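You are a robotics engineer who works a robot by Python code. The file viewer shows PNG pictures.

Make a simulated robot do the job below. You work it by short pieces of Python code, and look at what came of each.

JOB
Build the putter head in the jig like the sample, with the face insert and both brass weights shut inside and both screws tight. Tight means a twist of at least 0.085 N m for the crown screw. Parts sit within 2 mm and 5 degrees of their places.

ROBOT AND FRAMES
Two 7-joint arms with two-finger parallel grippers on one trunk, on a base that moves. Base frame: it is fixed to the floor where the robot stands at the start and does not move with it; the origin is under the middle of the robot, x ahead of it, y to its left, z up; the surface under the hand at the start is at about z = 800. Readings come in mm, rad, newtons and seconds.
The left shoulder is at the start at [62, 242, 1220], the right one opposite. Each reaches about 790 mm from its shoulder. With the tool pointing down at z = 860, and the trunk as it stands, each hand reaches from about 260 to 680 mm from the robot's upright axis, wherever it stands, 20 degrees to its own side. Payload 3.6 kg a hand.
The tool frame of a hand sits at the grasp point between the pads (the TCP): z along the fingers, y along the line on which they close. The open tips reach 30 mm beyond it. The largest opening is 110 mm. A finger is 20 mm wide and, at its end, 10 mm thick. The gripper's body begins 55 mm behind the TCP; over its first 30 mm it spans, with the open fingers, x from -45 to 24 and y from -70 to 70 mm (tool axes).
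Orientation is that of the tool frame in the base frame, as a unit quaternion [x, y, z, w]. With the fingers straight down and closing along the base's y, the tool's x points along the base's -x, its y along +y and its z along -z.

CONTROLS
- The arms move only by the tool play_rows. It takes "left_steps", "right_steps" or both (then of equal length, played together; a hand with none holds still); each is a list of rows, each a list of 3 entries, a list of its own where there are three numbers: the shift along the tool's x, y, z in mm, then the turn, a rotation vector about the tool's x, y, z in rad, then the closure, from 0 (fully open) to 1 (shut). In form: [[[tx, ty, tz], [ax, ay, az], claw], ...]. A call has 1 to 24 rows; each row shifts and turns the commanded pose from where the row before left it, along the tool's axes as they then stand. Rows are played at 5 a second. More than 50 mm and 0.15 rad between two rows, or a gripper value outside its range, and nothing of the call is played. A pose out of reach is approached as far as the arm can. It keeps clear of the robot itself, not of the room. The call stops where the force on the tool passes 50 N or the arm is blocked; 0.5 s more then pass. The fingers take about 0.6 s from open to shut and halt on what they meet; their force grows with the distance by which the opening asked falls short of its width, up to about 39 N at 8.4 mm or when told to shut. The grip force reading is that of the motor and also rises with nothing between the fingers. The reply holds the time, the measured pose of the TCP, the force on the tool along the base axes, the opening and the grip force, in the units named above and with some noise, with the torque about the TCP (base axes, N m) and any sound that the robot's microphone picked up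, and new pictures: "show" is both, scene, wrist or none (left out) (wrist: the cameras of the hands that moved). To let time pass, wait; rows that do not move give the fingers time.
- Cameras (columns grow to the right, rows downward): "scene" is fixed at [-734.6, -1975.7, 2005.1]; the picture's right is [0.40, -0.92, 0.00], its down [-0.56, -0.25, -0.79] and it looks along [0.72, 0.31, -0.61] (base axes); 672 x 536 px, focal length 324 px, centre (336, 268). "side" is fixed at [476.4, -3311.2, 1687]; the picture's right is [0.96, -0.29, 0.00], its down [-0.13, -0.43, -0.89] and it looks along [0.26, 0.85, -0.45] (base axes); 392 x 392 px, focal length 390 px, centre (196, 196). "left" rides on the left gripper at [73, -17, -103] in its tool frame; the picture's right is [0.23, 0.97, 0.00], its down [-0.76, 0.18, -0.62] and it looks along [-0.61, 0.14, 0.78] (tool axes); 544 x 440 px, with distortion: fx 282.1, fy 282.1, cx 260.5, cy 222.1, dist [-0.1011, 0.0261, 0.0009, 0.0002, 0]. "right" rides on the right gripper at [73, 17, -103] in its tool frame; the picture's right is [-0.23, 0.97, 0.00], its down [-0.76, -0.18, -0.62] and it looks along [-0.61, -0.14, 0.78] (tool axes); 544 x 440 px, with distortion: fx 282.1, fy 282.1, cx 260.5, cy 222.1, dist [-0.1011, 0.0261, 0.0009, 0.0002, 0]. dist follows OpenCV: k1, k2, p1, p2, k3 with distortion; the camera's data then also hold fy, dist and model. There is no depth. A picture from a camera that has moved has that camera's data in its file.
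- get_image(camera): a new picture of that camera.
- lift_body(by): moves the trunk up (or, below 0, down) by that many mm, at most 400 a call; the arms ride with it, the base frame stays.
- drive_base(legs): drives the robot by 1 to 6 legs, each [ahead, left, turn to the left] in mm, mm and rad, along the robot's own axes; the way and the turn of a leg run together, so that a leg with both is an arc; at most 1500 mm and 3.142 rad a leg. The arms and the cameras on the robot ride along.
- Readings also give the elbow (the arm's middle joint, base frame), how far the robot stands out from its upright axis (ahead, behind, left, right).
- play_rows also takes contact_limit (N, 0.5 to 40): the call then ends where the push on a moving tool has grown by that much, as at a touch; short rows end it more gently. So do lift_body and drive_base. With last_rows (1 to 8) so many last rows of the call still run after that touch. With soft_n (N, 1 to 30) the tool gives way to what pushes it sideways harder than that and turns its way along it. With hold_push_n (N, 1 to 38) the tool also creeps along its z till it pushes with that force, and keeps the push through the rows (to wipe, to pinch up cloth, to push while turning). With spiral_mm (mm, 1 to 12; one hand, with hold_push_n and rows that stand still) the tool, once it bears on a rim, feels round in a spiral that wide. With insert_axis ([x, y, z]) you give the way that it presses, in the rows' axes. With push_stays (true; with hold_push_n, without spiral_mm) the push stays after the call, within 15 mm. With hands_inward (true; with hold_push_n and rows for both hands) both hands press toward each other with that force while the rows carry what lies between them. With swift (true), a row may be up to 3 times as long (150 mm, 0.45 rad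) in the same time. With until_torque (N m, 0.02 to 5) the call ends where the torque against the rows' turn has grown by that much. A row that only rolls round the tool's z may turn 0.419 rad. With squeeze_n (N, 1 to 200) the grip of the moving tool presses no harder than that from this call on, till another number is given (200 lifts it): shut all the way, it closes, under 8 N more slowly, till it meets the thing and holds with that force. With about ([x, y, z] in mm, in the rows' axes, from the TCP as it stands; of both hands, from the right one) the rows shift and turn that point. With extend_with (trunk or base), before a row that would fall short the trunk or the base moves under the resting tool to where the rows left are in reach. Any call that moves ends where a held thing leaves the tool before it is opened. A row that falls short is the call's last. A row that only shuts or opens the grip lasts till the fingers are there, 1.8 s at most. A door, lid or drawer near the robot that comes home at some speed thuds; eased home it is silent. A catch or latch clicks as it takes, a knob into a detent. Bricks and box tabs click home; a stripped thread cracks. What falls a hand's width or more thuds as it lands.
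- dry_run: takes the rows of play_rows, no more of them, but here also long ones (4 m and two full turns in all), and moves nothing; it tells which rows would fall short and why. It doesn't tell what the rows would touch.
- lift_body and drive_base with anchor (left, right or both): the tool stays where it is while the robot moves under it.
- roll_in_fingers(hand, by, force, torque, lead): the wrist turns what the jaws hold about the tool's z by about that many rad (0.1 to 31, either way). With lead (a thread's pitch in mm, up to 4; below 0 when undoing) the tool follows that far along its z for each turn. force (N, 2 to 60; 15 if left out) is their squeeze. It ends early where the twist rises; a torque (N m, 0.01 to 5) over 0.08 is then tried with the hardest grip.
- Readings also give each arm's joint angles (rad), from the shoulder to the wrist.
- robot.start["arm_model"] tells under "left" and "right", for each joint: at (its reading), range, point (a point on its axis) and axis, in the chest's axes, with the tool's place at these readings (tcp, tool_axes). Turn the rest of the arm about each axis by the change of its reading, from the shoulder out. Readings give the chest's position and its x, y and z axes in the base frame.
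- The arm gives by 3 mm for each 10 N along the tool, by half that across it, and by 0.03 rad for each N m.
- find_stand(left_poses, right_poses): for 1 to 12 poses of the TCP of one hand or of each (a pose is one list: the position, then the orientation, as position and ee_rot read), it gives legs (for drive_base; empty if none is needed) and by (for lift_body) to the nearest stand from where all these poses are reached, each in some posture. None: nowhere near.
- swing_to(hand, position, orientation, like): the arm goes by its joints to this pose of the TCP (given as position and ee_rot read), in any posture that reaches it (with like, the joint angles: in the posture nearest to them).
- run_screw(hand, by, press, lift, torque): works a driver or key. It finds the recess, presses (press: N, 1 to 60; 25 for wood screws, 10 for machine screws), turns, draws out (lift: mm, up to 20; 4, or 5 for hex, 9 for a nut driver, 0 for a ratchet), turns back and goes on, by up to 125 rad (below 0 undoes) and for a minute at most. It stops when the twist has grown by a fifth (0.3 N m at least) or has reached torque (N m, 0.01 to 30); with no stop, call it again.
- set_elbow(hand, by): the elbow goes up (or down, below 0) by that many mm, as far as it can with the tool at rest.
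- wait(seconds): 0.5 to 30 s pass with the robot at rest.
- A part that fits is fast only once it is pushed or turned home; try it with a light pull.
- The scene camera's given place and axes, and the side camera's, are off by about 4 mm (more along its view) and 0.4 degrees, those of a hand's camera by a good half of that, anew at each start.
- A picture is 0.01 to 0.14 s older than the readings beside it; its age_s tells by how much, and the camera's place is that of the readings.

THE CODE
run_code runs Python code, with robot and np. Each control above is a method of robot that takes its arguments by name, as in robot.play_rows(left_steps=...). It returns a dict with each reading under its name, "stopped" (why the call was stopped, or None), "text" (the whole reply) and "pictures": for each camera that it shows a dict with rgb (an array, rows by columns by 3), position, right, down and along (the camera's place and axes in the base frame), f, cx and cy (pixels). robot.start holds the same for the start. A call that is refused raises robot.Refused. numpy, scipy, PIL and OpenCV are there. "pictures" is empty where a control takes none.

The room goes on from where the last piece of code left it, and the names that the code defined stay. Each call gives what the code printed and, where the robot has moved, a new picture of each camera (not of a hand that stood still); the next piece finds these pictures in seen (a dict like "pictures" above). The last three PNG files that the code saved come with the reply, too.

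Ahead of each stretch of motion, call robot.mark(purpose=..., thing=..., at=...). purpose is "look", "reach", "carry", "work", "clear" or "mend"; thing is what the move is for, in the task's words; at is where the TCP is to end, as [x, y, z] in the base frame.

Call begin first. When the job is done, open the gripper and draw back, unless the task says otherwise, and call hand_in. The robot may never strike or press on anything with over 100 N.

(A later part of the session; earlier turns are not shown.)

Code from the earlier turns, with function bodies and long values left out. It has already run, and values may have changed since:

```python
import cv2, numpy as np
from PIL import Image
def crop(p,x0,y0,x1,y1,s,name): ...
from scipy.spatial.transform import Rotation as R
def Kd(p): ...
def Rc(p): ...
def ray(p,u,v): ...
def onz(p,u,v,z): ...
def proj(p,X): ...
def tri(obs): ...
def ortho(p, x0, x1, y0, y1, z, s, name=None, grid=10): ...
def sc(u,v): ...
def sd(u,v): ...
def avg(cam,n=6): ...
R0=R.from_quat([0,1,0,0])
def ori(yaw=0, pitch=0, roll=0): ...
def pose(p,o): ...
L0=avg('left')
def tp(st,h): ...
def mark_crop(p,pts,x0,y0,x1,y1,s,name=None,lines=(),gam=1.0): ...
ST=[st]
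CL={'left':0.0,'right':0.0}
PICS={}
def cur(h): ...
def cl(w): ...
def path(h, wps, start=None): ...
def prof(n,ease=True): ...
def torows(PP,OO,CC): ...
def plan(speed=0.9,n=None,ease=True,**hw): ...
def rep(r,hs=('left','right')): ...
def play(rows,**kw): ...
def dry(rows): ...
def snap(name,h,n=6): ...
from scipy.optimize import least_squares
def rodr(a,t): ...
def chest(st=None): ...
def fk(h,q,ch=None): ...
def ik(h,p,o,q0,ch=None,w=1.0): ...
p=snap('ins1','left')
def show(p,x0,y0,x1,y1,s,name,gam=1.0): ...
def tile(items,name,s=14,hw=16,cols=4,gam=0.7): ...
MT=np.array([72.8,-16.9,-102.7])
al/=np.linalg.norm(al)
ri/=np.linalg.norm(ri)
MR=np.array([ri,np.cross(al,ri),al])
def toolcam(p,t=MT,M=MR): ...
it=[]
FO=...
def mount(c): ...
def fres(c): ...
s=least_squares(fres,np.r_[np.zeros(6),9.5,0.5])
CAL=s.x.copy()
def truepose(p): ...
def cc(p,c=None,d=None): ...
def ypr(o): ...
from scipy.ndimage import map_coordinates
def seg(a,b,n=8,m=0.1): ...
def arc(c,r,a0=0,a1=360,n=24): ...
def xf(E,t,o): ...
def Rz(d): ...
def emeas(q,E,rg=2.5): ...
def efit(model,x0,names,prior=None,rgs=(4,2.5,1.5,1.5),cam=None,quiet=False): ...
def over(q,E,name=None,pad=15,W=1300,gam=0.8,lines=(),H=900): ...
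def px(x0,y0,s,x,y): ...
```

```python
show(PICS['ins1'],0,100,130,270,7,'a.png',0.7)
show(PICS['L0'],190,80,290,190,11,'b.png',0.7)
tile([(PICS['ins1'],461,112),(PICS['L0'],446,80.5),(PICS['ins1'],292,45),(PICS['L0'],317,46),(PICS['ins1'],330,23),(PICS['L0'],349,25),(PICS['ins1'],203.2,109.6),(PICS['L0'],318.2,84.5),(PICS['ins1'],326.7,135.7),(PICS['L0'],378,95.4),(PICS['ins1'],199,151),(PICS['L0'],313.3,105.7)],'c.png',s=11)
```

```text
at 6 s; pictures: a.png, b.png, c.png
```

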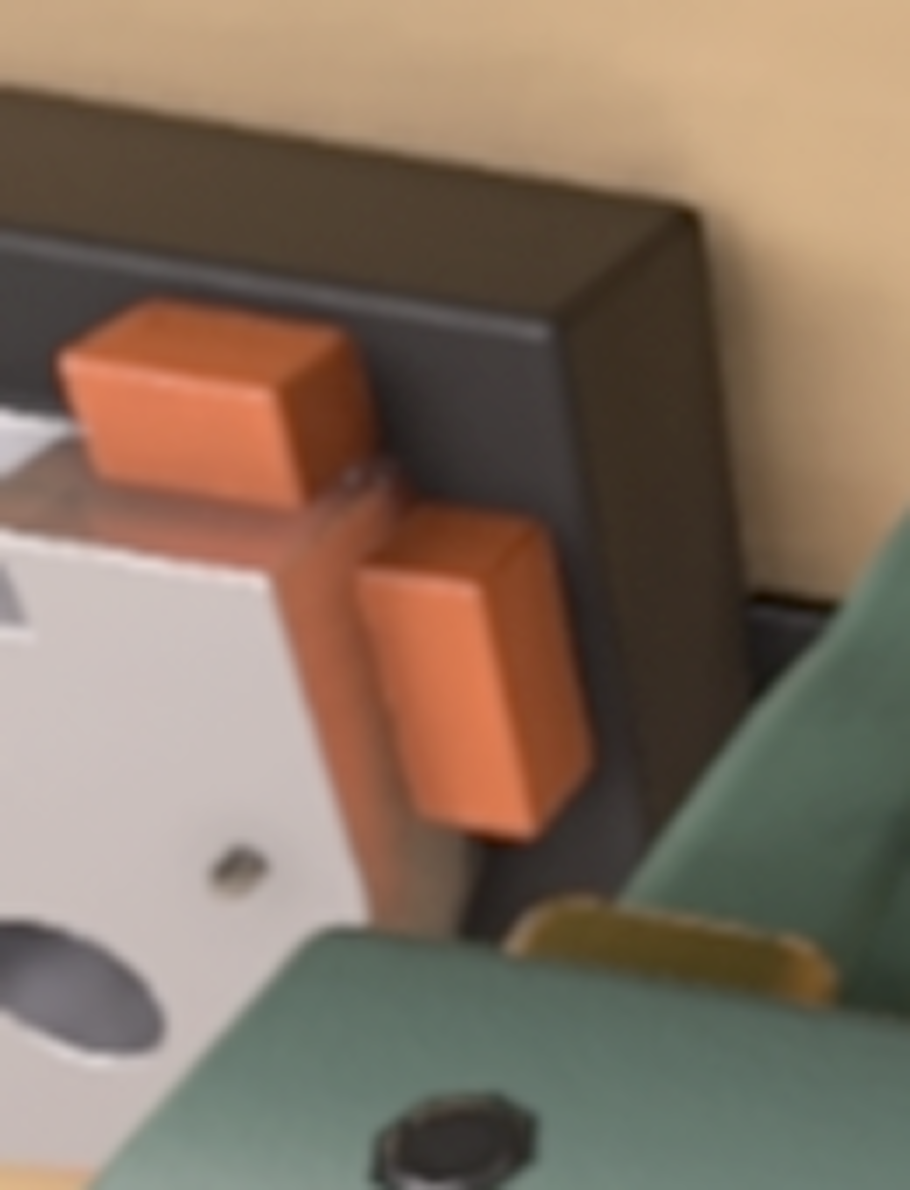

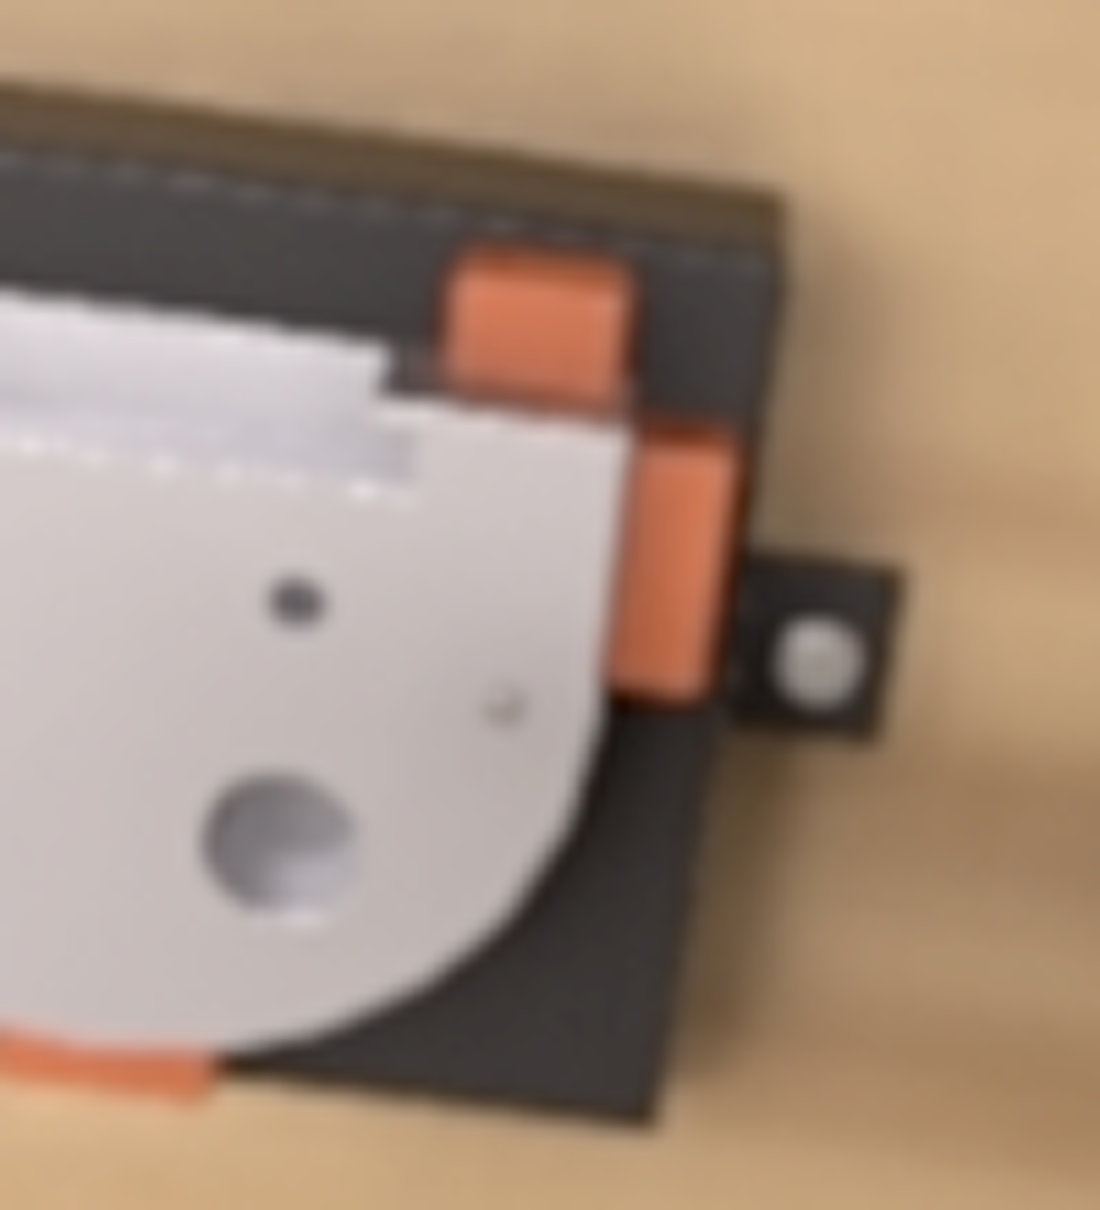

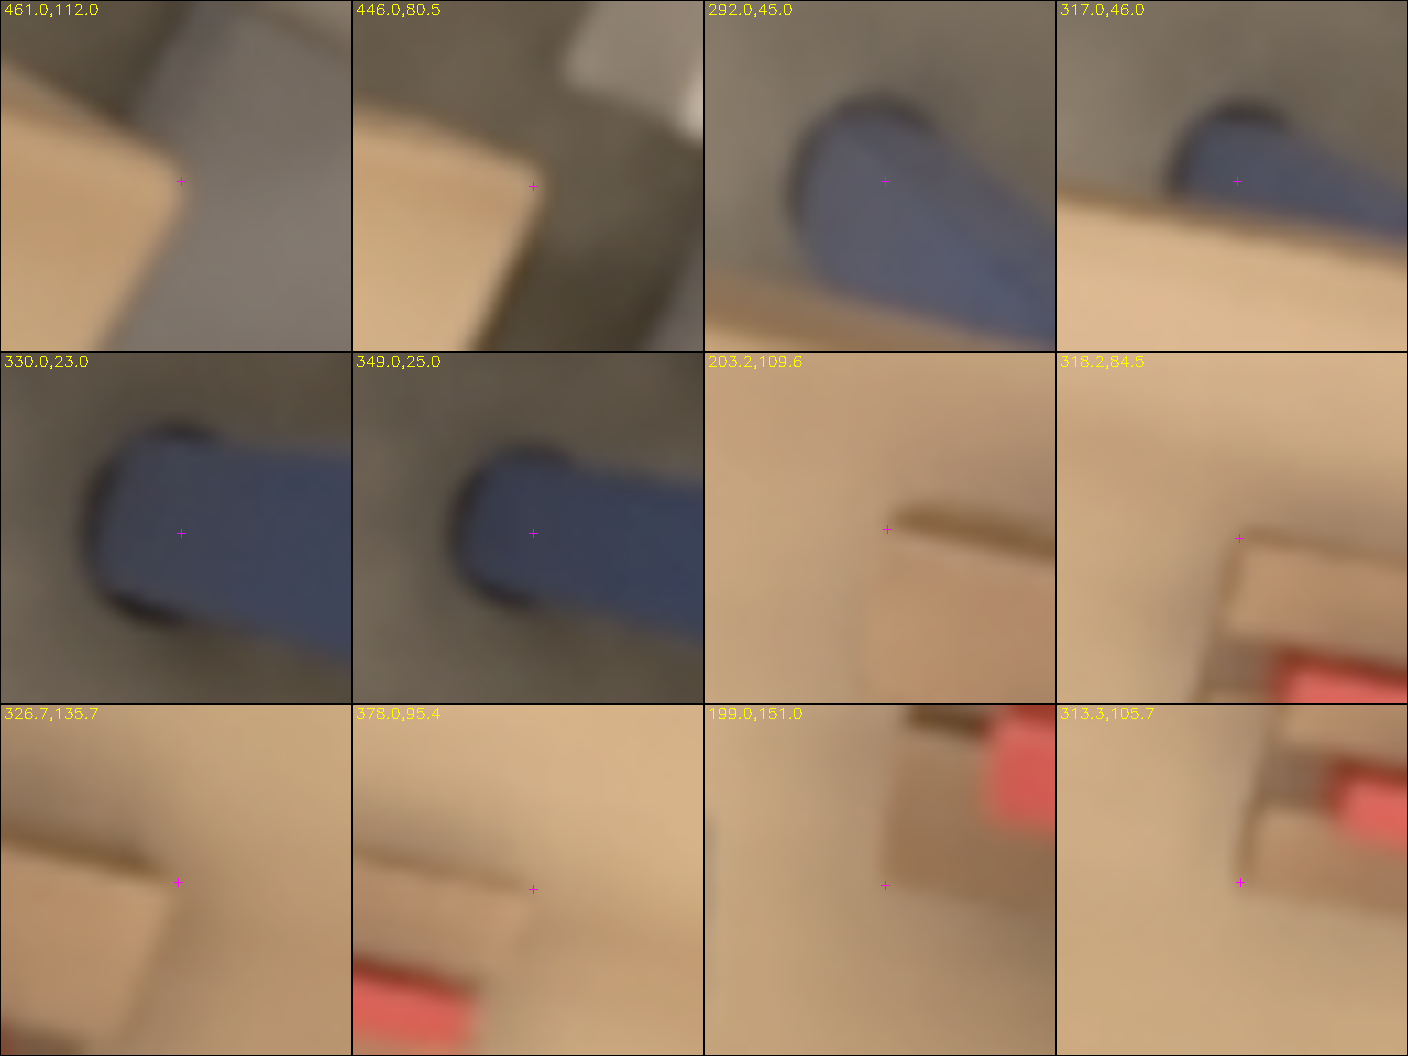

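```python
A=lambda x,y:px(0,100,7,x,y);B=lambda x,y:px(190,80,11,x,y)
OBS={
'jb':{'ins1':A(697,207),'L0':B(786,197)},
'jt':{'ins1':A(560,322),'L0':B(783,265)},
'body':{'ins1':A(272,572),'L0':B(633,428)},
'slot':{'ins1':A(28,627),'L0':B(410,489)},
'o1':{'ins1':A(279,388),'L0':B(633,277)},
'o2':{'ins1':A(57,355),'L0':B(450,260)},
'o3':{'ins1':A(480,580),'L0':B(742,443)},
'o4':{'ins1':A(532,843),'L0':B(708,705)},
'i1':{'ins1':px(170,70,7,279,458),'L0':(322.3,96.0)},
'i2':{'ins1':px(170,70,7,268,527),'L0':(321.3,100.9)},
'i3':{'ins1':px(170,70,7,1008,608),'L0':px(130,70,5.5,1338,196)},
'i4':{'ins1':px(170,70,7,988,671),'L0':px(130,70,5.5,1331,226)},
'h1':{'ins1':(203.2,109.6),'L0':(318.8,84.8)},
'h2':{'ins1':(326.7,135.7),'L0':(378.3,95.6)},
'h3':{'ins1':(198.7,150.8),'L0':(314.0,105.6)},
'tab':{'ins1':(462.3,111.5),'L0':(447.6,79.2)},
'f1':{'ins1':(292.2,46.3),'L0':(317.7,45.9)},
'f2':{'ins1':(330,22.5),'L0':(349,24.6)},
}
def BA(OBS,extra=None,sp=0.8,sr=0.2,su=0.4):
    ks=sorted({k for o in OBS.values() for k in o});ns=list(OBS)
    X0=np.array([tri([(cc(k),*uv) for k,uv in OBS[n].items()])[0] for n in ns])
    def un(x): return x[:8],dict(zip(ks,x[8:8+6*len(ks)].reshape(-1,6))),dict(zip(ns,x[8+6*len(ks):].reshape(-1,3)))
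    def f(x):
        c,d,X=un(x);o=[]
        for k in ks:
            nn=[n for n in ns if k in OBS[n]]
            o.append((proj(cc(k,c,d[k]),[X[n] for n in nn])-np.array([OBS[n][k] for n in nn])).ravel()/su)
        o+= [fres(c)]+[np.r_[d[k][:3]/sp,d[k][3:]/sr] for k in ks]
        if extra: o.append(np.array(extra(X)))
        return np.concatenate(o)
    s=least_squares(f,np.r_[CAL,np.zeros(6*len(ks)),X0.ravel()],loss='soft_l1',f_scale=1.5)
    c,d,X=un(s.x);sc_,sd_,sX=un(np.sqrt(np.diag(np.linalg.inv(s.jac.T@s.jac))))
    print('cal',c,'\n',sc_,'cost',s.cost)
    for k in ks: print(k,d[k])
    for n in ns: print(n,X[n].round(1),sX[n].round(1),[round(float(np.linalg.norm(proj(cc(k,c,d[k]),X[n])-uv)),1) for k,uv in OBS[n].items()])
    return c,d,X
ex=lambda X:[(X['i1'][2]-X[k][2])/.3 for k in('i2','i3','i4')]+[(X['h1'][2]-X[k][2])/.3 for k in('h2','h3')]+[(X['o1'][2]-X[k][2])/.3 for k in('o2','o3','o4')]+[(X['jb'][2]-X['tab'][2])/1,(X['body'][2]-X['slot'][2])/.3]+list((X['jb']-X['jt'])[:2]/.5)
c,d,X=BA(OBS,ex)
```

```text
cal [ 0.151  1.711  0.858  0.018  0.005 -0.333  9.354  0.67 ] 
 [0.577 0.52  0.832 0.153 0.157 0.141 0.129 0.567] cost 27.77040653935753
L0 [ 0.267  0.547  0.271  0.166 -0.021  0.009]
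ins1 [-0.267 -0.547 -0.271 -0.029  0.017 -0.042]
jb [437.9 190.4 799.1] [1.2 0.9 2.1] [0.3, 0.5]
jt [438.1 190.4 825.7] [1.1 0.9 1.9] [0.2, 0.9]
body [453.2 177.4 849.3] [1.1 0.9 1.7] [0.1, 0.1]
slot [465.1 155.1 849.3] [1.2 1.  1.7] [0.1, 0.2]
o1 [441.1 174.8 840.8] [1.1 0.9 1.8] [0.3, 1.0]
o2 [443.3 156.3 840.6] [1.2 1.1 1.8] [0.3, 1.4]
o3 [455.5 189.8 840.8] [1.2 0.9 1.8] [0.2, 0.4]
o4 [485.2 191.6 840.8] [1.4 0.9 1.8] [0.3, 1.2]
i1 [414.3 264.7 815.2] [1.1 0.9 2.2] [0.2, 0.6]
i2 [420.8 265.1 815.3] [1.2 0.9 2.2] [0.2, 0.6]
i3 [408.7 331.5 815.3] [1.1 1.2 2.3] [0.2, 0.3]
i4 [415.2 332.4 815.3] [1.2 1.2 2.3] [0.1, 0.2]
h1 [403.4 257.3 806.2] [1.1 0.9 2.3] [0.3, 0.6]
h2 [396.2 336.9 806.2] [1.1 1.3 2.3] [0.2, 0.4]
h3 [430.9 259.6 806.3] [1.3 0.9 2.3] [0.3, 0.6]
tab [353.4 419.3 798.9] [1.1 2.  2.3] [0.2, 0.3]
f1 [405.  400.2  -7.3] [ 4.4  8.8 49.5] [0.1, 0.1]
f2 [310.8 477.9  24. ] [ 3.8 14.6 59. ] [0.0, 0.0]
at 6 s; pictures: none, as the robot has not moved
```

```python
CAL=c.copy()
robot.mark(purpose='reach',thing='face insert',at=[414.6,298.5,839.5])
r=play(plan(left=[([414.6,298.5,839.5],ori(4.8),cl(80))],speed=0.35))
p=snap('ins2','left')
show(p,160,100,360,230,7,'a.png',0.8)
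print(truepose(p)[0],ypr(truepose(p)[1]))
```

```text
left [414.9 297.6 839.8] ypr [ 4.47  0.11 -0.23] w 79.3 g 0.1 F [-0.4, 0.6, 0.4] M [0.01, 0.0, -0.01]
stopped: None ["left joints allow a turn about the tool's z of: [4.363, -1.571]"]
ins2 cam in tool [  71.88   -16.448 -102.566]
[415.64  298.031 839.548] [ 4.49  0.02 -0.29]
at 7 s; pictures: scene, left, side, a.png
```

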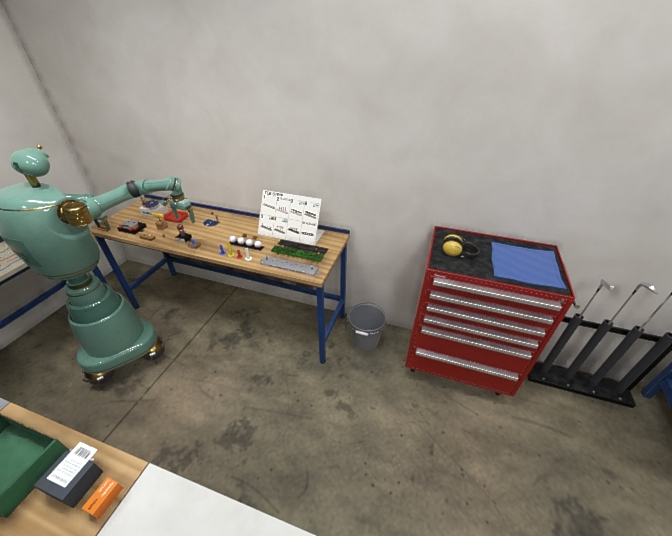

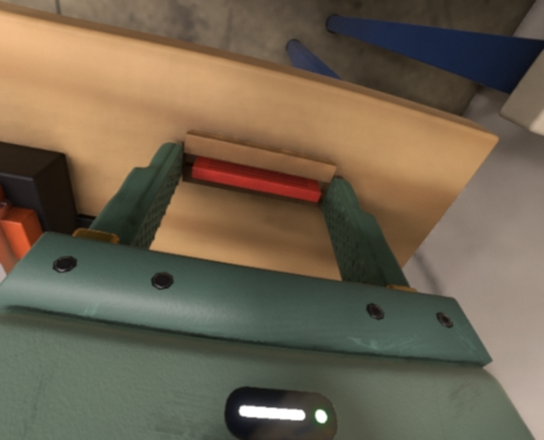

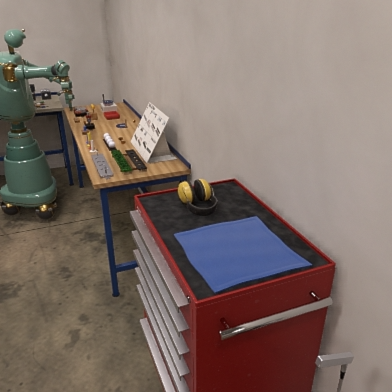

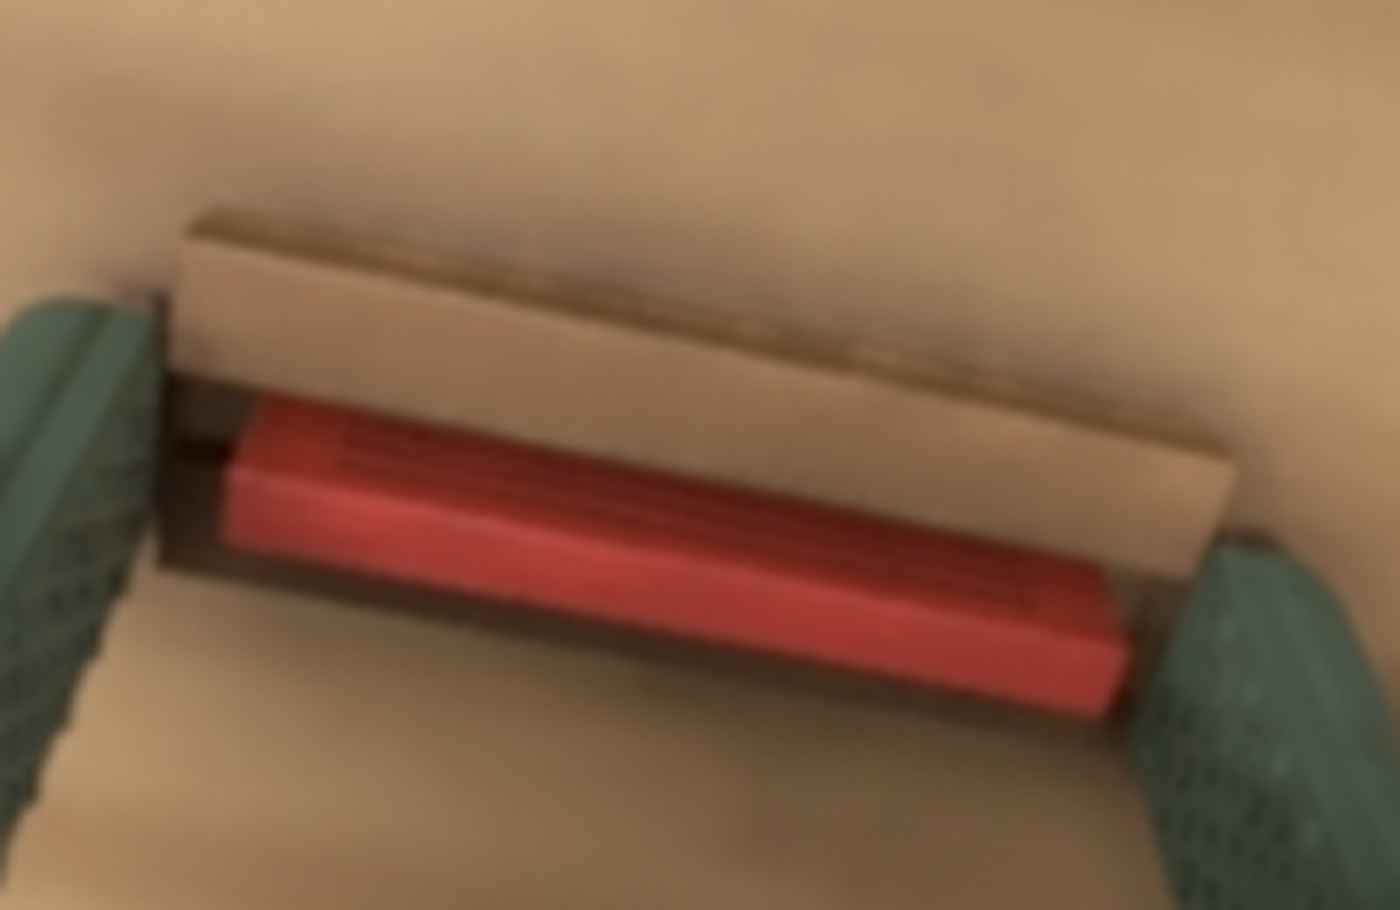

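```python
A=lambda x,y:px(160,100,7,x,y)
for n,uv in dict(i1=A(229,463),i2=A(218,543),i3=A(1132,641),i4=A(1104,716),h1=A(181,234),h2=A(1241,460),h3=A(155,566)).items(): OBS[n]['ins2']=uv
c,d,X=BA(OBS,ex)
def intool(k,Xw,d=None):
    t,o=truepose(PICS[k])
    if d is not None: t=t+d[:3];o=R.from_rotvec(np.radians(d[3:6]))*o
    return o.inv().apply(np.array(Xw)-t)
T=intool('ins2',[X[n] for n in('i1','i2','i3','i4')],d['ins2']);print(T)
if abs(T[:,1].mean())<1.5 and 21<T[:,2].mean()<25.5:
    r=play({'left_steps':[[[0,0,0],[0,0,0],1.0]]},squeeze_n=22)
    p=snap('ins3','left');show(p,160,100,360,230,7,'a.png',0.8)
```

```text
cal [ 0.226  1.646  0.906 -0.006 -0.029 -0.337  9.356  0.672] 
 [0.573 0.506 0.833 0.148 0.154 0.14  0.129 0.569] cost 30.874744737531714
L0 [ 0.396  0.712  0.259  0.152 -0.051  0.035]
ins1 [ 0.115 -0.612  0.098 -0.035 -0.006 -0.019]
ins2 [-0.537 -0.067 -0.368  0.06   0.011 -0.066]
jb [438.2 190.5 799.9] [1.  0.8 1.7] [0.3, 0.5]
jt [438.3 190.6 826.5] [1.  0.7 1.6] [0.2, 0.8]
body [453.3 177.6 850. ] [1.  0.7 1.4] [0.0, 0.1]
slot [465.2 155.3 850. ] [1.1 0.8 1.4] [0.1, 0.2]
o1 [441.3 175.  841.5] [1.  0.8 1.4] [0.3, 1.0]
o2 [443.5 156.6 841.3] [1.  0.9 1.5] [0.3, 1.4]
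o3 [455.6 189.9 841.6] [1.  0.7 1.4] [0.2, 0.4]
o4 [485.3 191.7 841.6] [1.2 0.8 1.5] [0.3, 1.2]
i1 [414.3 264.7 817.1] [1.  0.6 1.7] [0.2, 0.9, 0.2]
i2 [420.8 265.1 817.1] [1.  0.6 1.7] [0.2, 0.7, 0.3]
i3 [408.5 331.  817.1] [0.9 0.9 1.8] [0.2, 0.3, 0.2]
i4 [415.1 331.9 817.1] [1.  0.9 1.7] [0.2, 0.2, 0.1]
h1 [403.7 257.2 806.3] [0.9 0.6 1.8] [0.0, 0.6, 0.2]
h2 [396.7 336.8 806.2] [0.9 0.9 1.8] [0.3, 0.3, 0.2]
h3 [431.3 259.6 806.4] [1.1 0.6 1.8] [0.5, 0.8, 0.1]
tab [353.8 418.9 799.8] [0.9 1.6 2. ] [0.1, 0.3]
f1 [406.1 400.4  -6.6] [ 4.1  8.7 49.4] [0.1, 0.1]
f2 [311.9 478.1  24.3] [ 3.5 14.6 58.9] [0.0, 0.1]
[[  3.359 -32.984  22.249]
 [ -3.173 -33.145  22.225]
 [  4.08   33.559  21.995]
 [ -2.633  33.917  21.962]]
left [414.7 297.7 839.8] ypr [ 4.93 -0.13 -0.34] w 65.4 g 18.5 F [0.27, -0.17, 0.02] M [0.02, -0.01, -0.01]
stopped: None ["left joints allow a turn about the tool's z of: [4.363, -1.571]"]
ins3 cam in tool [  72.596  -16.851 -102.839]
at 8 s; pictures: scene, left, side, a.png
```

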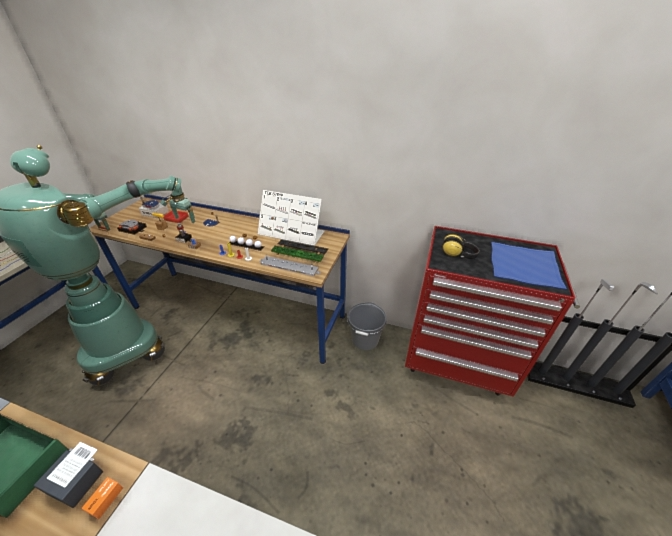

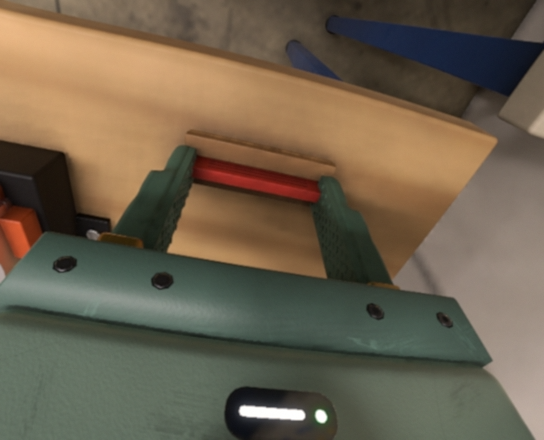

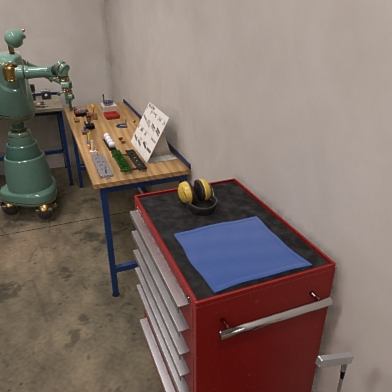

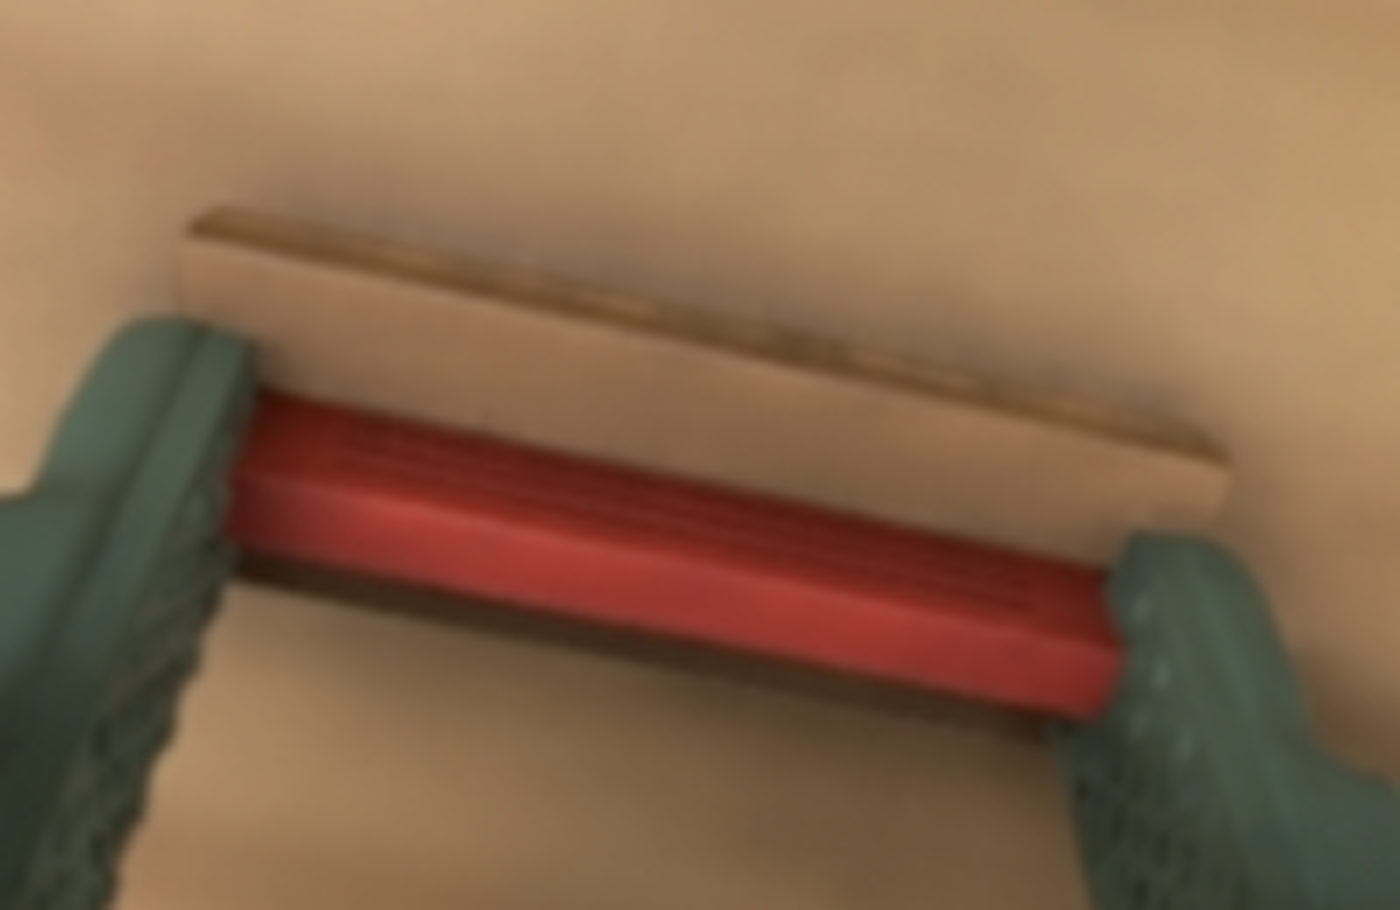

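```python
def comp(a,b): return a[0]+a[1].apply(b[0]),a[1]*b[1]
def inv(a): return -a[1].inv().apply(a[0]),a[1].inv()
C1=(np.array([590,165,1000.]),ori(0,22))
C2=comp(C1,comp(inv((PICS['sample']['tcp'],PICS['sample']['rot'])),(np.array([414,294,880.]),ori(4))))
C3=comp(C2,comp(inv((PICS['ins1']['tcp'],PICS['ins1']['rot'])),(np.array([414.6,298.5,839.5]),ori(4.8))))
PICS['L0']['cmd']=(np.array([416.2,182.1,1080.6]),ori(0));PICS['sample']['cmd']=C1;PICS['ins1']['cmd']=C2;PICS['ins2']['cmd']=C3;PICS['ins3']['cmd']=C3
for k in ('L0','ins1','ins2'):
    t,o=truepose(PICS[k]);print(k,'cmd',PICS[k]['cmd'][0],ypr(PICS[k]['cmd'][1]),'BA',t+d[k][:3],ypr(R.from_rotvec(np.radians(d[k][3:]))*o))
CMD={'left':C3}
def meas(h='left'): return tp(ST[-1],h)
def cur(h): return CMD[h]
def play(rows,**kw):
    b=rows['left_steps'];n=len(b)
    k=int(np.ceil(n/24));m=int(np.ceil(n/k))
    for i in range(0,n,m):
        r=robot.play_rows(left_steps=b[i:i+m],**kw);ST.append(r)
        CL['left']=b[i:i+m][-1][2]
        for w in b[i:i+m]: CMD['left']=comp(CMD['left'],(np.array(w[0],float),R.from_rotvec(w[1])))
        if r['stopped'] or 'hold_push_n' in kw or 'soft_n' in kw:
            CMD['left']=(meas()[0],CMD['left'][1])
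            if r['stopped']: break
    rep(r,['left']);print(' cmd',CMD['left'][0],ypr(CMD['left'][1]));return r
def snap(name,h='left',n=8):
    p=avg(h,n);p['tcp'],p['rot']=meas(h);p['w']=ST[-1][h+'_width'];p['hand']=h;p['cmd']=CMD[h];PICS[name]=p
    t,o=truepose(p);print(name,'from cam',t,ypr(o));return p
CAL=c.copy()
robot.mark(purpose='carry',thing='face insert',at=[464.6,121.3,890])
r=play(plan(left=[([414.8,298.3,865],ori(4.7),1),([425,262,908],ori(4.5),1),([464.6,121.3,906],ori(4.0),1)],speed=0.6))
p=snap('slot1');show(p,130,100,390,270,5,'a.png',0.8)
```

```text
L0 cmd [ 416.2  182.1 1080.6] [ 0. -0.  0.] BA [ 416.469  182.939 1080.596] [0.02 0.03 0.01]
ins1 cmd [415.631 294.945 880.393] [ 3.8  -0.    0.16] BA [415.624 295.327 880.47 ] [ 3.88 -0.08  0.21]
ins2 cmd [415.114 297.697 839.489] [ 4.7   0.1  -0.08] BA [415.103 297.964 839.18 ] [ 4.42  0.02 -0.23]
left [465.5 120.6 906.1] ypr [ 4.36 -0.12 -0.22] w 65.4 g 19.4 F [-0.2, -0.2, 0.9] M [-0.01, -0.01, 0.0]
stopped: None ["left joints allow a turn about the tool's z of: [4.887, -1.222]"]
 cmd [464.6 121.3 906. ] [ 4. -0.  0.]
slot1 from cam [464.055 122.05  907.645] [ 4.41 -0.08 -0.16]
at 11 s; pictures: scene, left, side, a.png
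```

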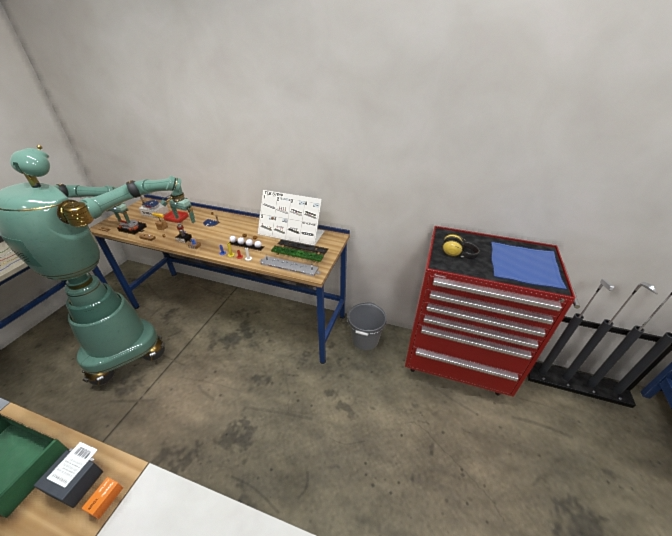

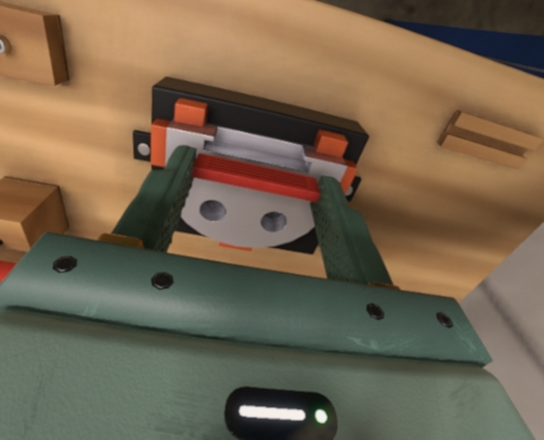

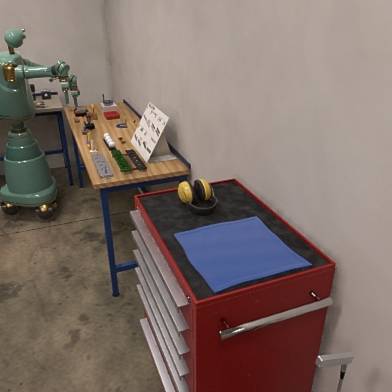

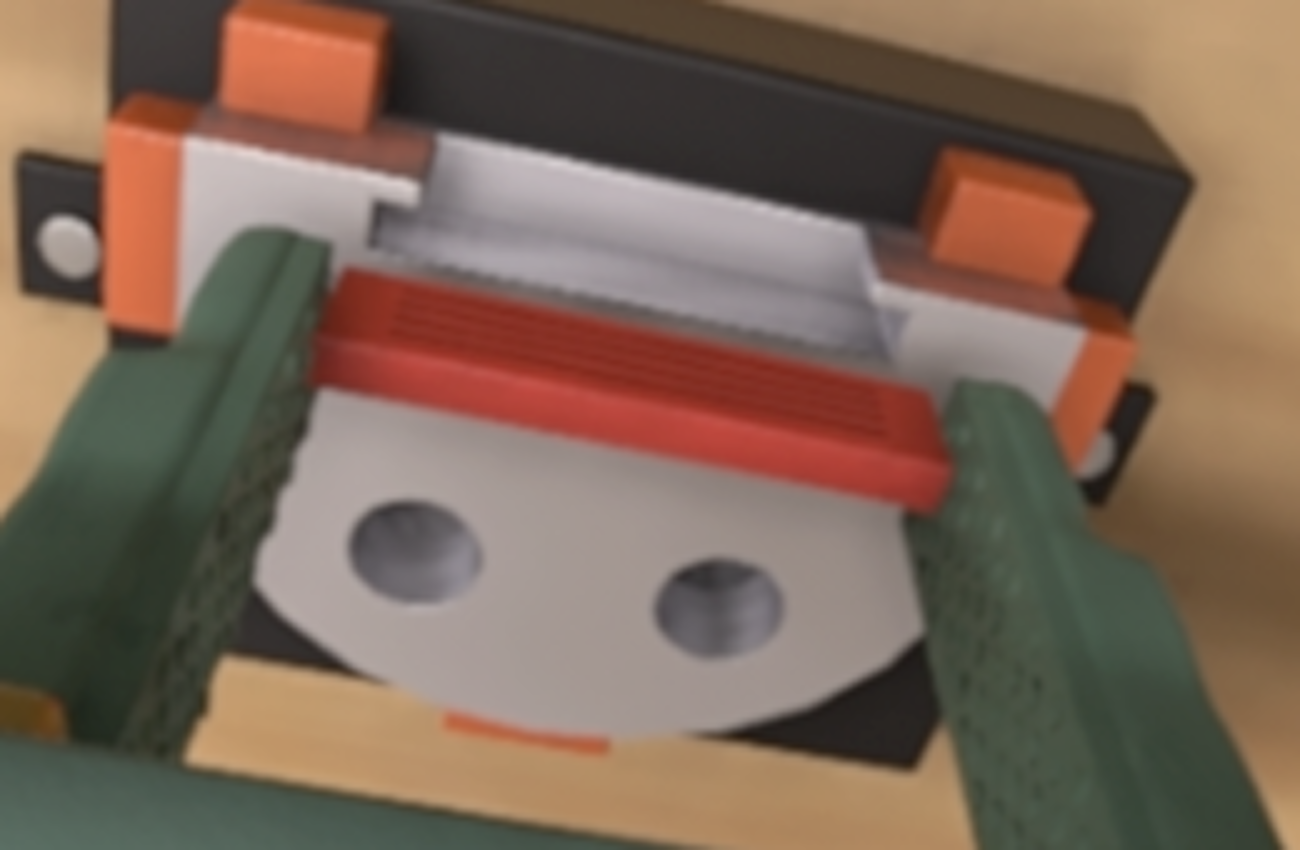

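```python
def campose(p):
    U,_,Vt=np.linalg.svd(Rc(p).T@MR);o=R.from_matrix(U@Vt);return p['position']-o.apply(MT),o
def truepose(p):
    t,o=campose(p);w=[.6,.2,.2]
    return w[0]*p['cmd'][0]+w[1]*p['tcp']+w[2]*t,R.concatenate([p['cmd'][1],p['rot'],o]).mean(weights=w)
for q in PICS.values(): q.pop('tp',None)
A=lambda x,y:px(130,100,5,x,y)
for n,uv in dict(jb=A(1137,105),jt=A(1196,177),body=A(1088,324),o1=A(1093,205),o2=A(958,178),o3=A(1138,341)).items(): OBS[n]['slot1']=uv
OBS['body2']={'slot1':A(183,133),'L0':px(130,70,5.5,121,200)}
OBS['jt2']={'slot1':A(917,772),'L0':px(130,70,5.5,660,617)}
OBS['bolt']={'slot1':A(69,246),'L0':px(130,70,5.5,72,297)}
OBS['p1']={'slot1':A(416,552),'L0':px(130,70,5.5,283,454)}
OBS['p2']={'slot1':A(719.5,609),'L0':px(130,70,5.5,471,477)}
c,d,X=BA(OBS,ex,sp=0.4,sr=0.12)
ortho(cc('slot1',c,d['slot1']),440,560,50,195,X['body'][2],8,'a.png',10)
ortho(cc('L0',c,d['L0']),440,560,50,195,X['body'][2],8,'b.png',10)
show(PICS['slot1'],185,120,335,210,9,'c.png',0.9)
```

```text
cal [ 0.232  1.402  0.964 -0.097 -0.038 -0.35   9.353  0.67 ] 
 [0.54  0.433 0.828 0.125 0.128 0.12  0.131 0.569] cost 41.16206424576202
L0 [ 0.146  0.081  0.004  0.071 -0.032 -0.011]
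ins1 [ 0.03  -0.146  0.042  0.018  0.039  0.006]
ins2 [-0.223  0.009 -0.259  0.038  0.01  -0.059]
slot1 [ 0.038  0.052  0.203 -0.009 -0.035  0.021]
jb [437.5 190.7 800.2] [0.6 0.4 1.1] [0.2, 0.7, 0.7]
jt [437.5 190.9 827.5] [0.6 0.4 1. ] [0.2, 1.2, 0.3]
body [453.5 177.1 849.3] [0.6 0.4 1. ] [0.1, 0.2, 0.2]
slot [465.4 154.8 849.4] [0.7 0.5 1. ] [0.1, 0.3]
o1 [441.7 174.2 840.4] [0.6 0.4 1. ] [0.3, 1.2, 0.3]
o2 [443.8 156.1 840.5] [0.6 0.4 1. ] [0.1, 1.3, 0.4]
o3 [456.6 189.  840.3] [0.6 0.4 1. ] [0.1, 1.2, 0.5]
o4 [486.  191.1 840.5] [0.8 0.5 1. ] [0.4, 1.4]
i1 [414.2 264.6 817.1] [0.7 0.4 1.4] [0.3, 0.9, 0.2]
i2 [420.8 264.9 817.1] [0.8 0.4 1.4] [0.3, 0.7, 0.3]
i3 [408.4 330.9 817.1] [0.7 0.6 1.4] [0.3, 0.3, 0.2]
i4 [415.1 331.8 817.1] [0.8 0.6 1.4] [0.2, 0.2, 0.1]
h1 [403.7 257.1 806.3] [0.7 0.4 1.4] [0.1, 0.6, 0.2]
h2 [396.6 336.7 806.3] [0.7 0.6 1.5] [0.2, 0.3, 0.2]
h3 [431.2 259.4 806.4] [0.8 0.4 1.4] [0.4, 0.8, 0.0]
tab [353.8 418.7 800. ] [0.7 1.1 1.5] [0.2, 0.4]
f1 [405.8 400.7   0.1] [ 3.1  6.9 37.9] [0.1, 0.1]
f2 [312.2 477.4  33.1] [ 2.5 11.4 45.1] [0.0, 0.0]
body2 [462.7  65.9 850. ] [2.4 1.4 5.5] [0.1, 0.1]
jt2 [549.9 200.1 829.2] [1.6 0.9 2. ] [0.2, 0.4]
bolt [505.6  40.7 805.2] [3.4 2.  6.4] [0.1, 0.2]
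p1 [514.7 104.  848.3] [1.8 0.5 2.5] [0.1, 0.3]
p2 [510.2 147.7 850. ] [1.3 0.5 1.9] [0.0, 0.1]
at 11 s; pictures: a.png, b.png, c.png
```

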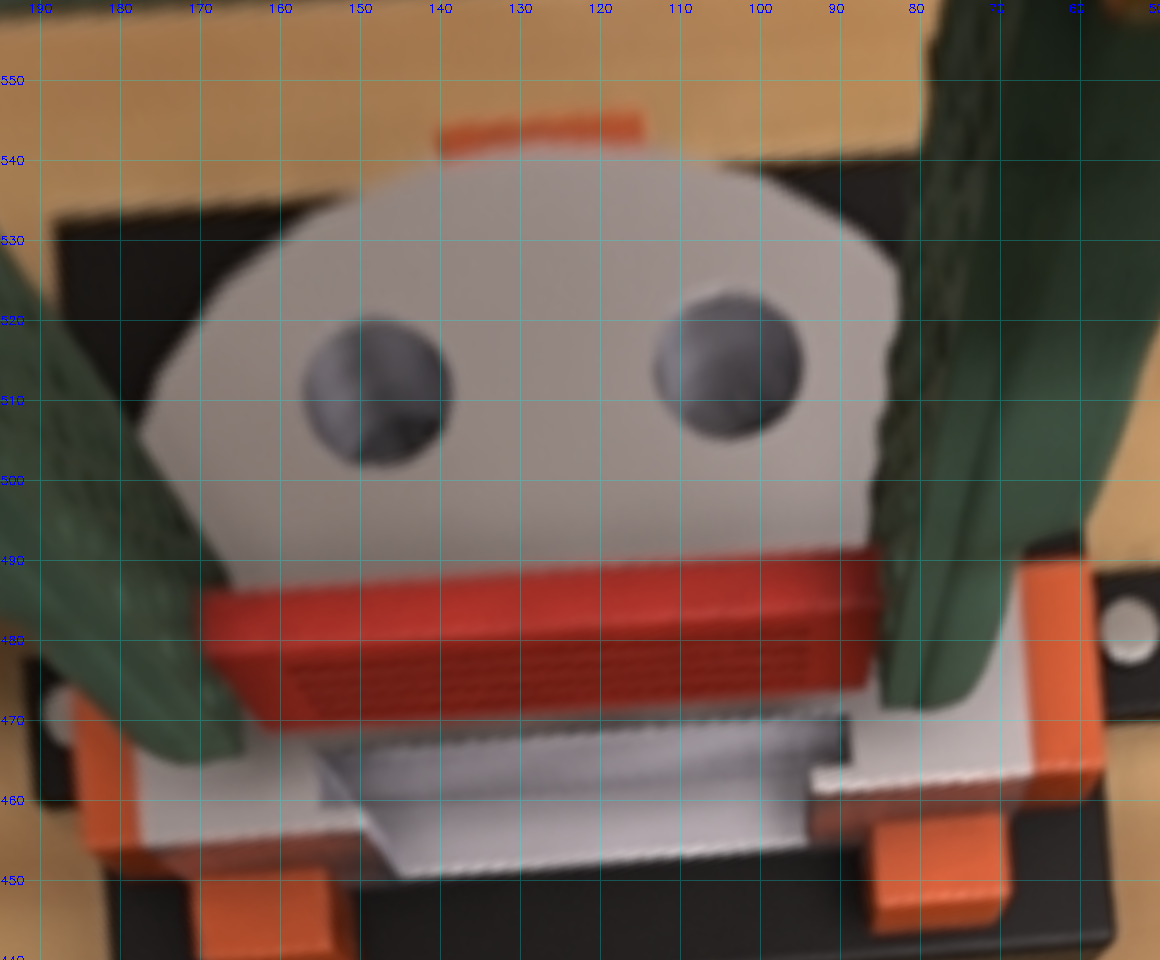

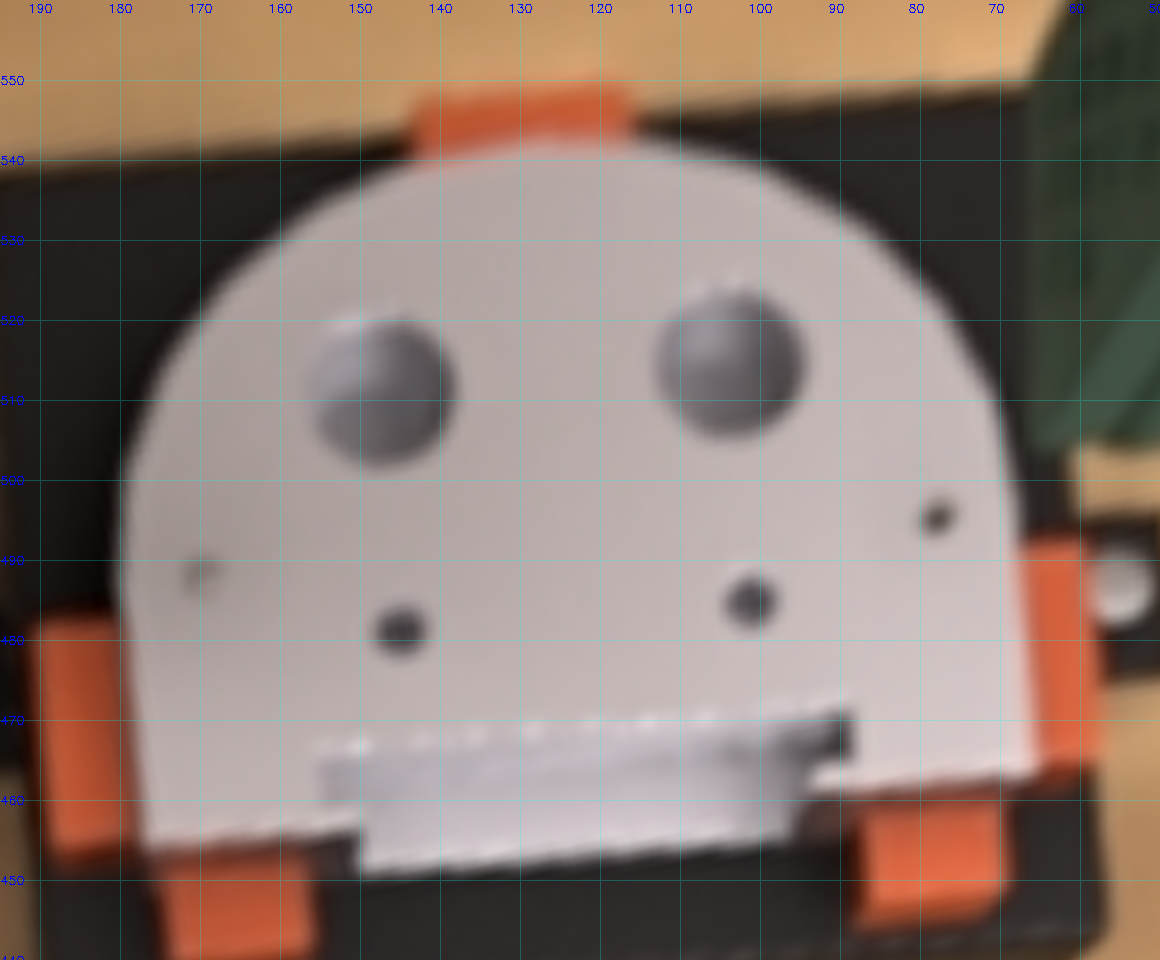

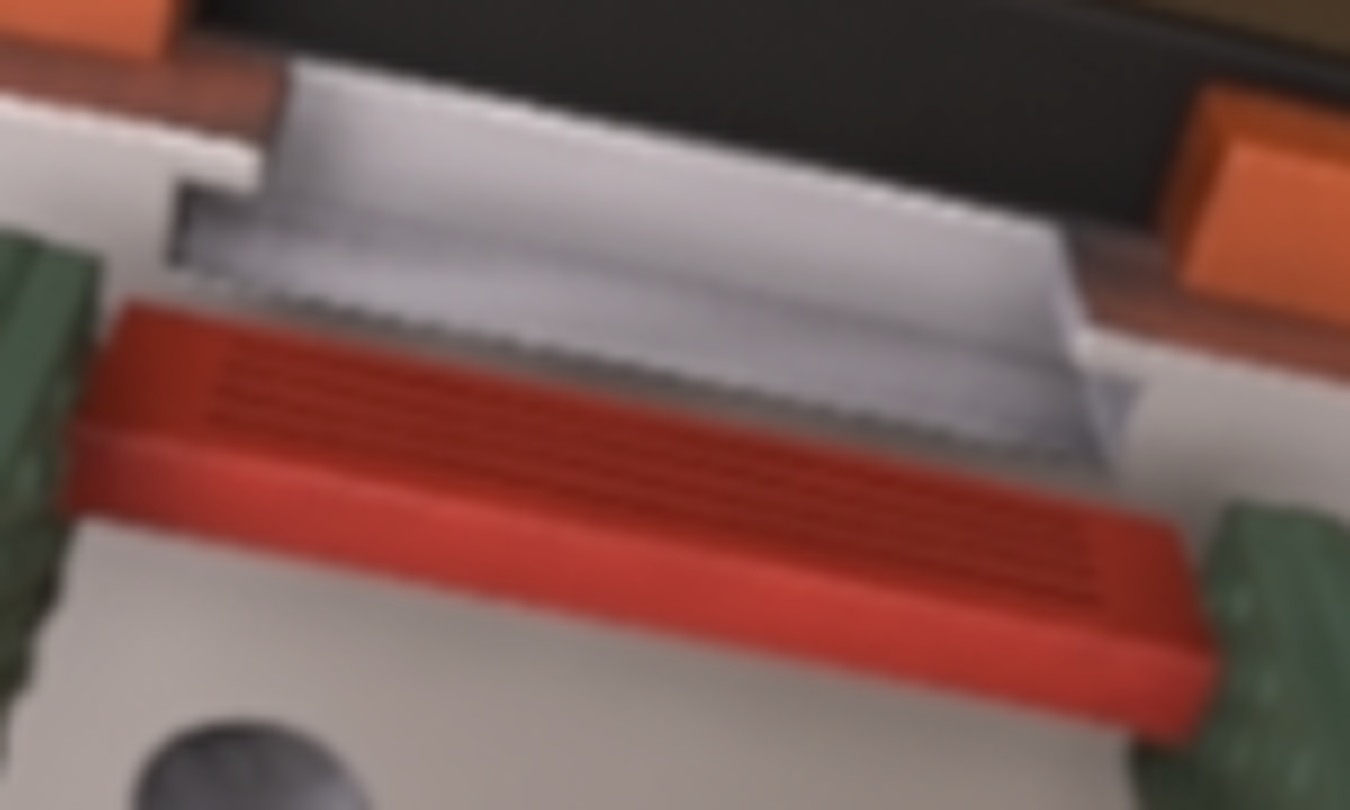

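```python
CAL=c.copy();DD=dict(d)
def cq(k): return cc(k,CAL,DD.get(k))
# body frame: origin at the middle of the top front edge, x toward the back
def body_edges(g,parts):
    W,a,t,b,dd,pxx,py,pr=g[:8];E=[]
    if 'front' in parts:
        for s in(1,-1):
            E+=[seg([0,s*a,0],[0,s*W,0],10),seg([0,s*W,0],[16,s*W,0],7)]
    if 'slot' in parts:
        for s in(1,-1): E+=[seg([t,s*a,0],[t,s*b,0],3,.3),seg([t,s*b,0],[dd,s*b,0],4,.25)]
        E+=[seg([dd,-b,0],[dd,b,0],20)]
    if 'p1' in parts: E+=[arc([pxx,-py,0],pr)]
    if 'p2' in parts: E+=[arc([pxx,py,0],pr)]
    return np.vstack(E)
ZB=849.4
m=lambda x,k:xf(body_edges(x[3:],['front','slot','p1','p2']),[x[0],x[1],ZB],Rz(x[2]))
xb=efit(m,[458.4,121.6,4.5,56,28.5,3.2,33.4,10,54,22,9.3],['slot1'],rgs=(1.5,1.2,1),cam=lambda x,k:cq(k))
def ins_m(x,k,L=66.1):
    t,H=x[6],x[7];h=L/2
    E=np.vstack([seg([t/2,-h,0],[t/2,h,0],20),seg([-t/2,-h,0],[-t/2,h,0],20),seg([t/2,-h,H],[t/2,h,H],20)]+[e for s in(1,-1) for e in (seg([t/2,s*h,0],[t/2,s*h,H],6,.15),seg([t/2,s*h,0],[-t/2,s*h,0],4,.2))])
    return xf(E,x[:3],R.from_rotvec(np.radians(x[3:6])))
tc=lambda x,k:toolcam(PICS[k],*mount(CAL))
xi=efit(ins_m,[0.3,0,22,0,0,-.5,6.4,17],['slot1'],prior=lambda x:[x[3]/.2,x[4]/.3],rgs=(2.5,1.5,1),cam=tc)
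over(cq('slot1'),m(xb,0),'a.png');over(tc(0,'slot1'),ins_m(xi,0),'b.png')
def tpose(k):
    t,o=truepose(PICS[k]);d=DD.get(k,np.zeros(6));return t+d[:3],R.from_rotvec(np.radians(d[3:]))*o
t,o=tpose('slot1');oi=o*R.from_rotvec(np.radians(xi[3:6]))
bot=t+o.apply(xi[:3])+oi.apply([0,0,xi[7]]);slot=np.array([xb[0],xb[1],ZB])+Rz(xb[2]).apply([(xb[5]+xb[7])/2,0,0])
print('insert bottom',bot,ypr(oi),'slot',slot,xb[2])
```

```text
fit [458.503 121.557   4.599  55.961  16.411   2.424  33.416   9.803  54.17   22.004   9.257] 
 sd [  0.05    0.043   0.055   0.055 279.339   0.116   0.077   0.069   0.077   0.051   0.039] rms 0.69 [114]
fit [ 0.324  0.19  21.747  0.039 -0.154  0.157  5.941 15.45 ] 
 sd [0.112 0.058 0.19  0.193 0.287 0.133 0.061 0.187] rms 0.49 [79]
crop 150 112 6
crop 176 139 8
insert bottom [464.414 121.463 869.355] [ 4.02  0.15 -0.13] slot [464.597 122.047 849.4  ] 4.599154119827723
at 11 s; pictures: a.png, b.png
```

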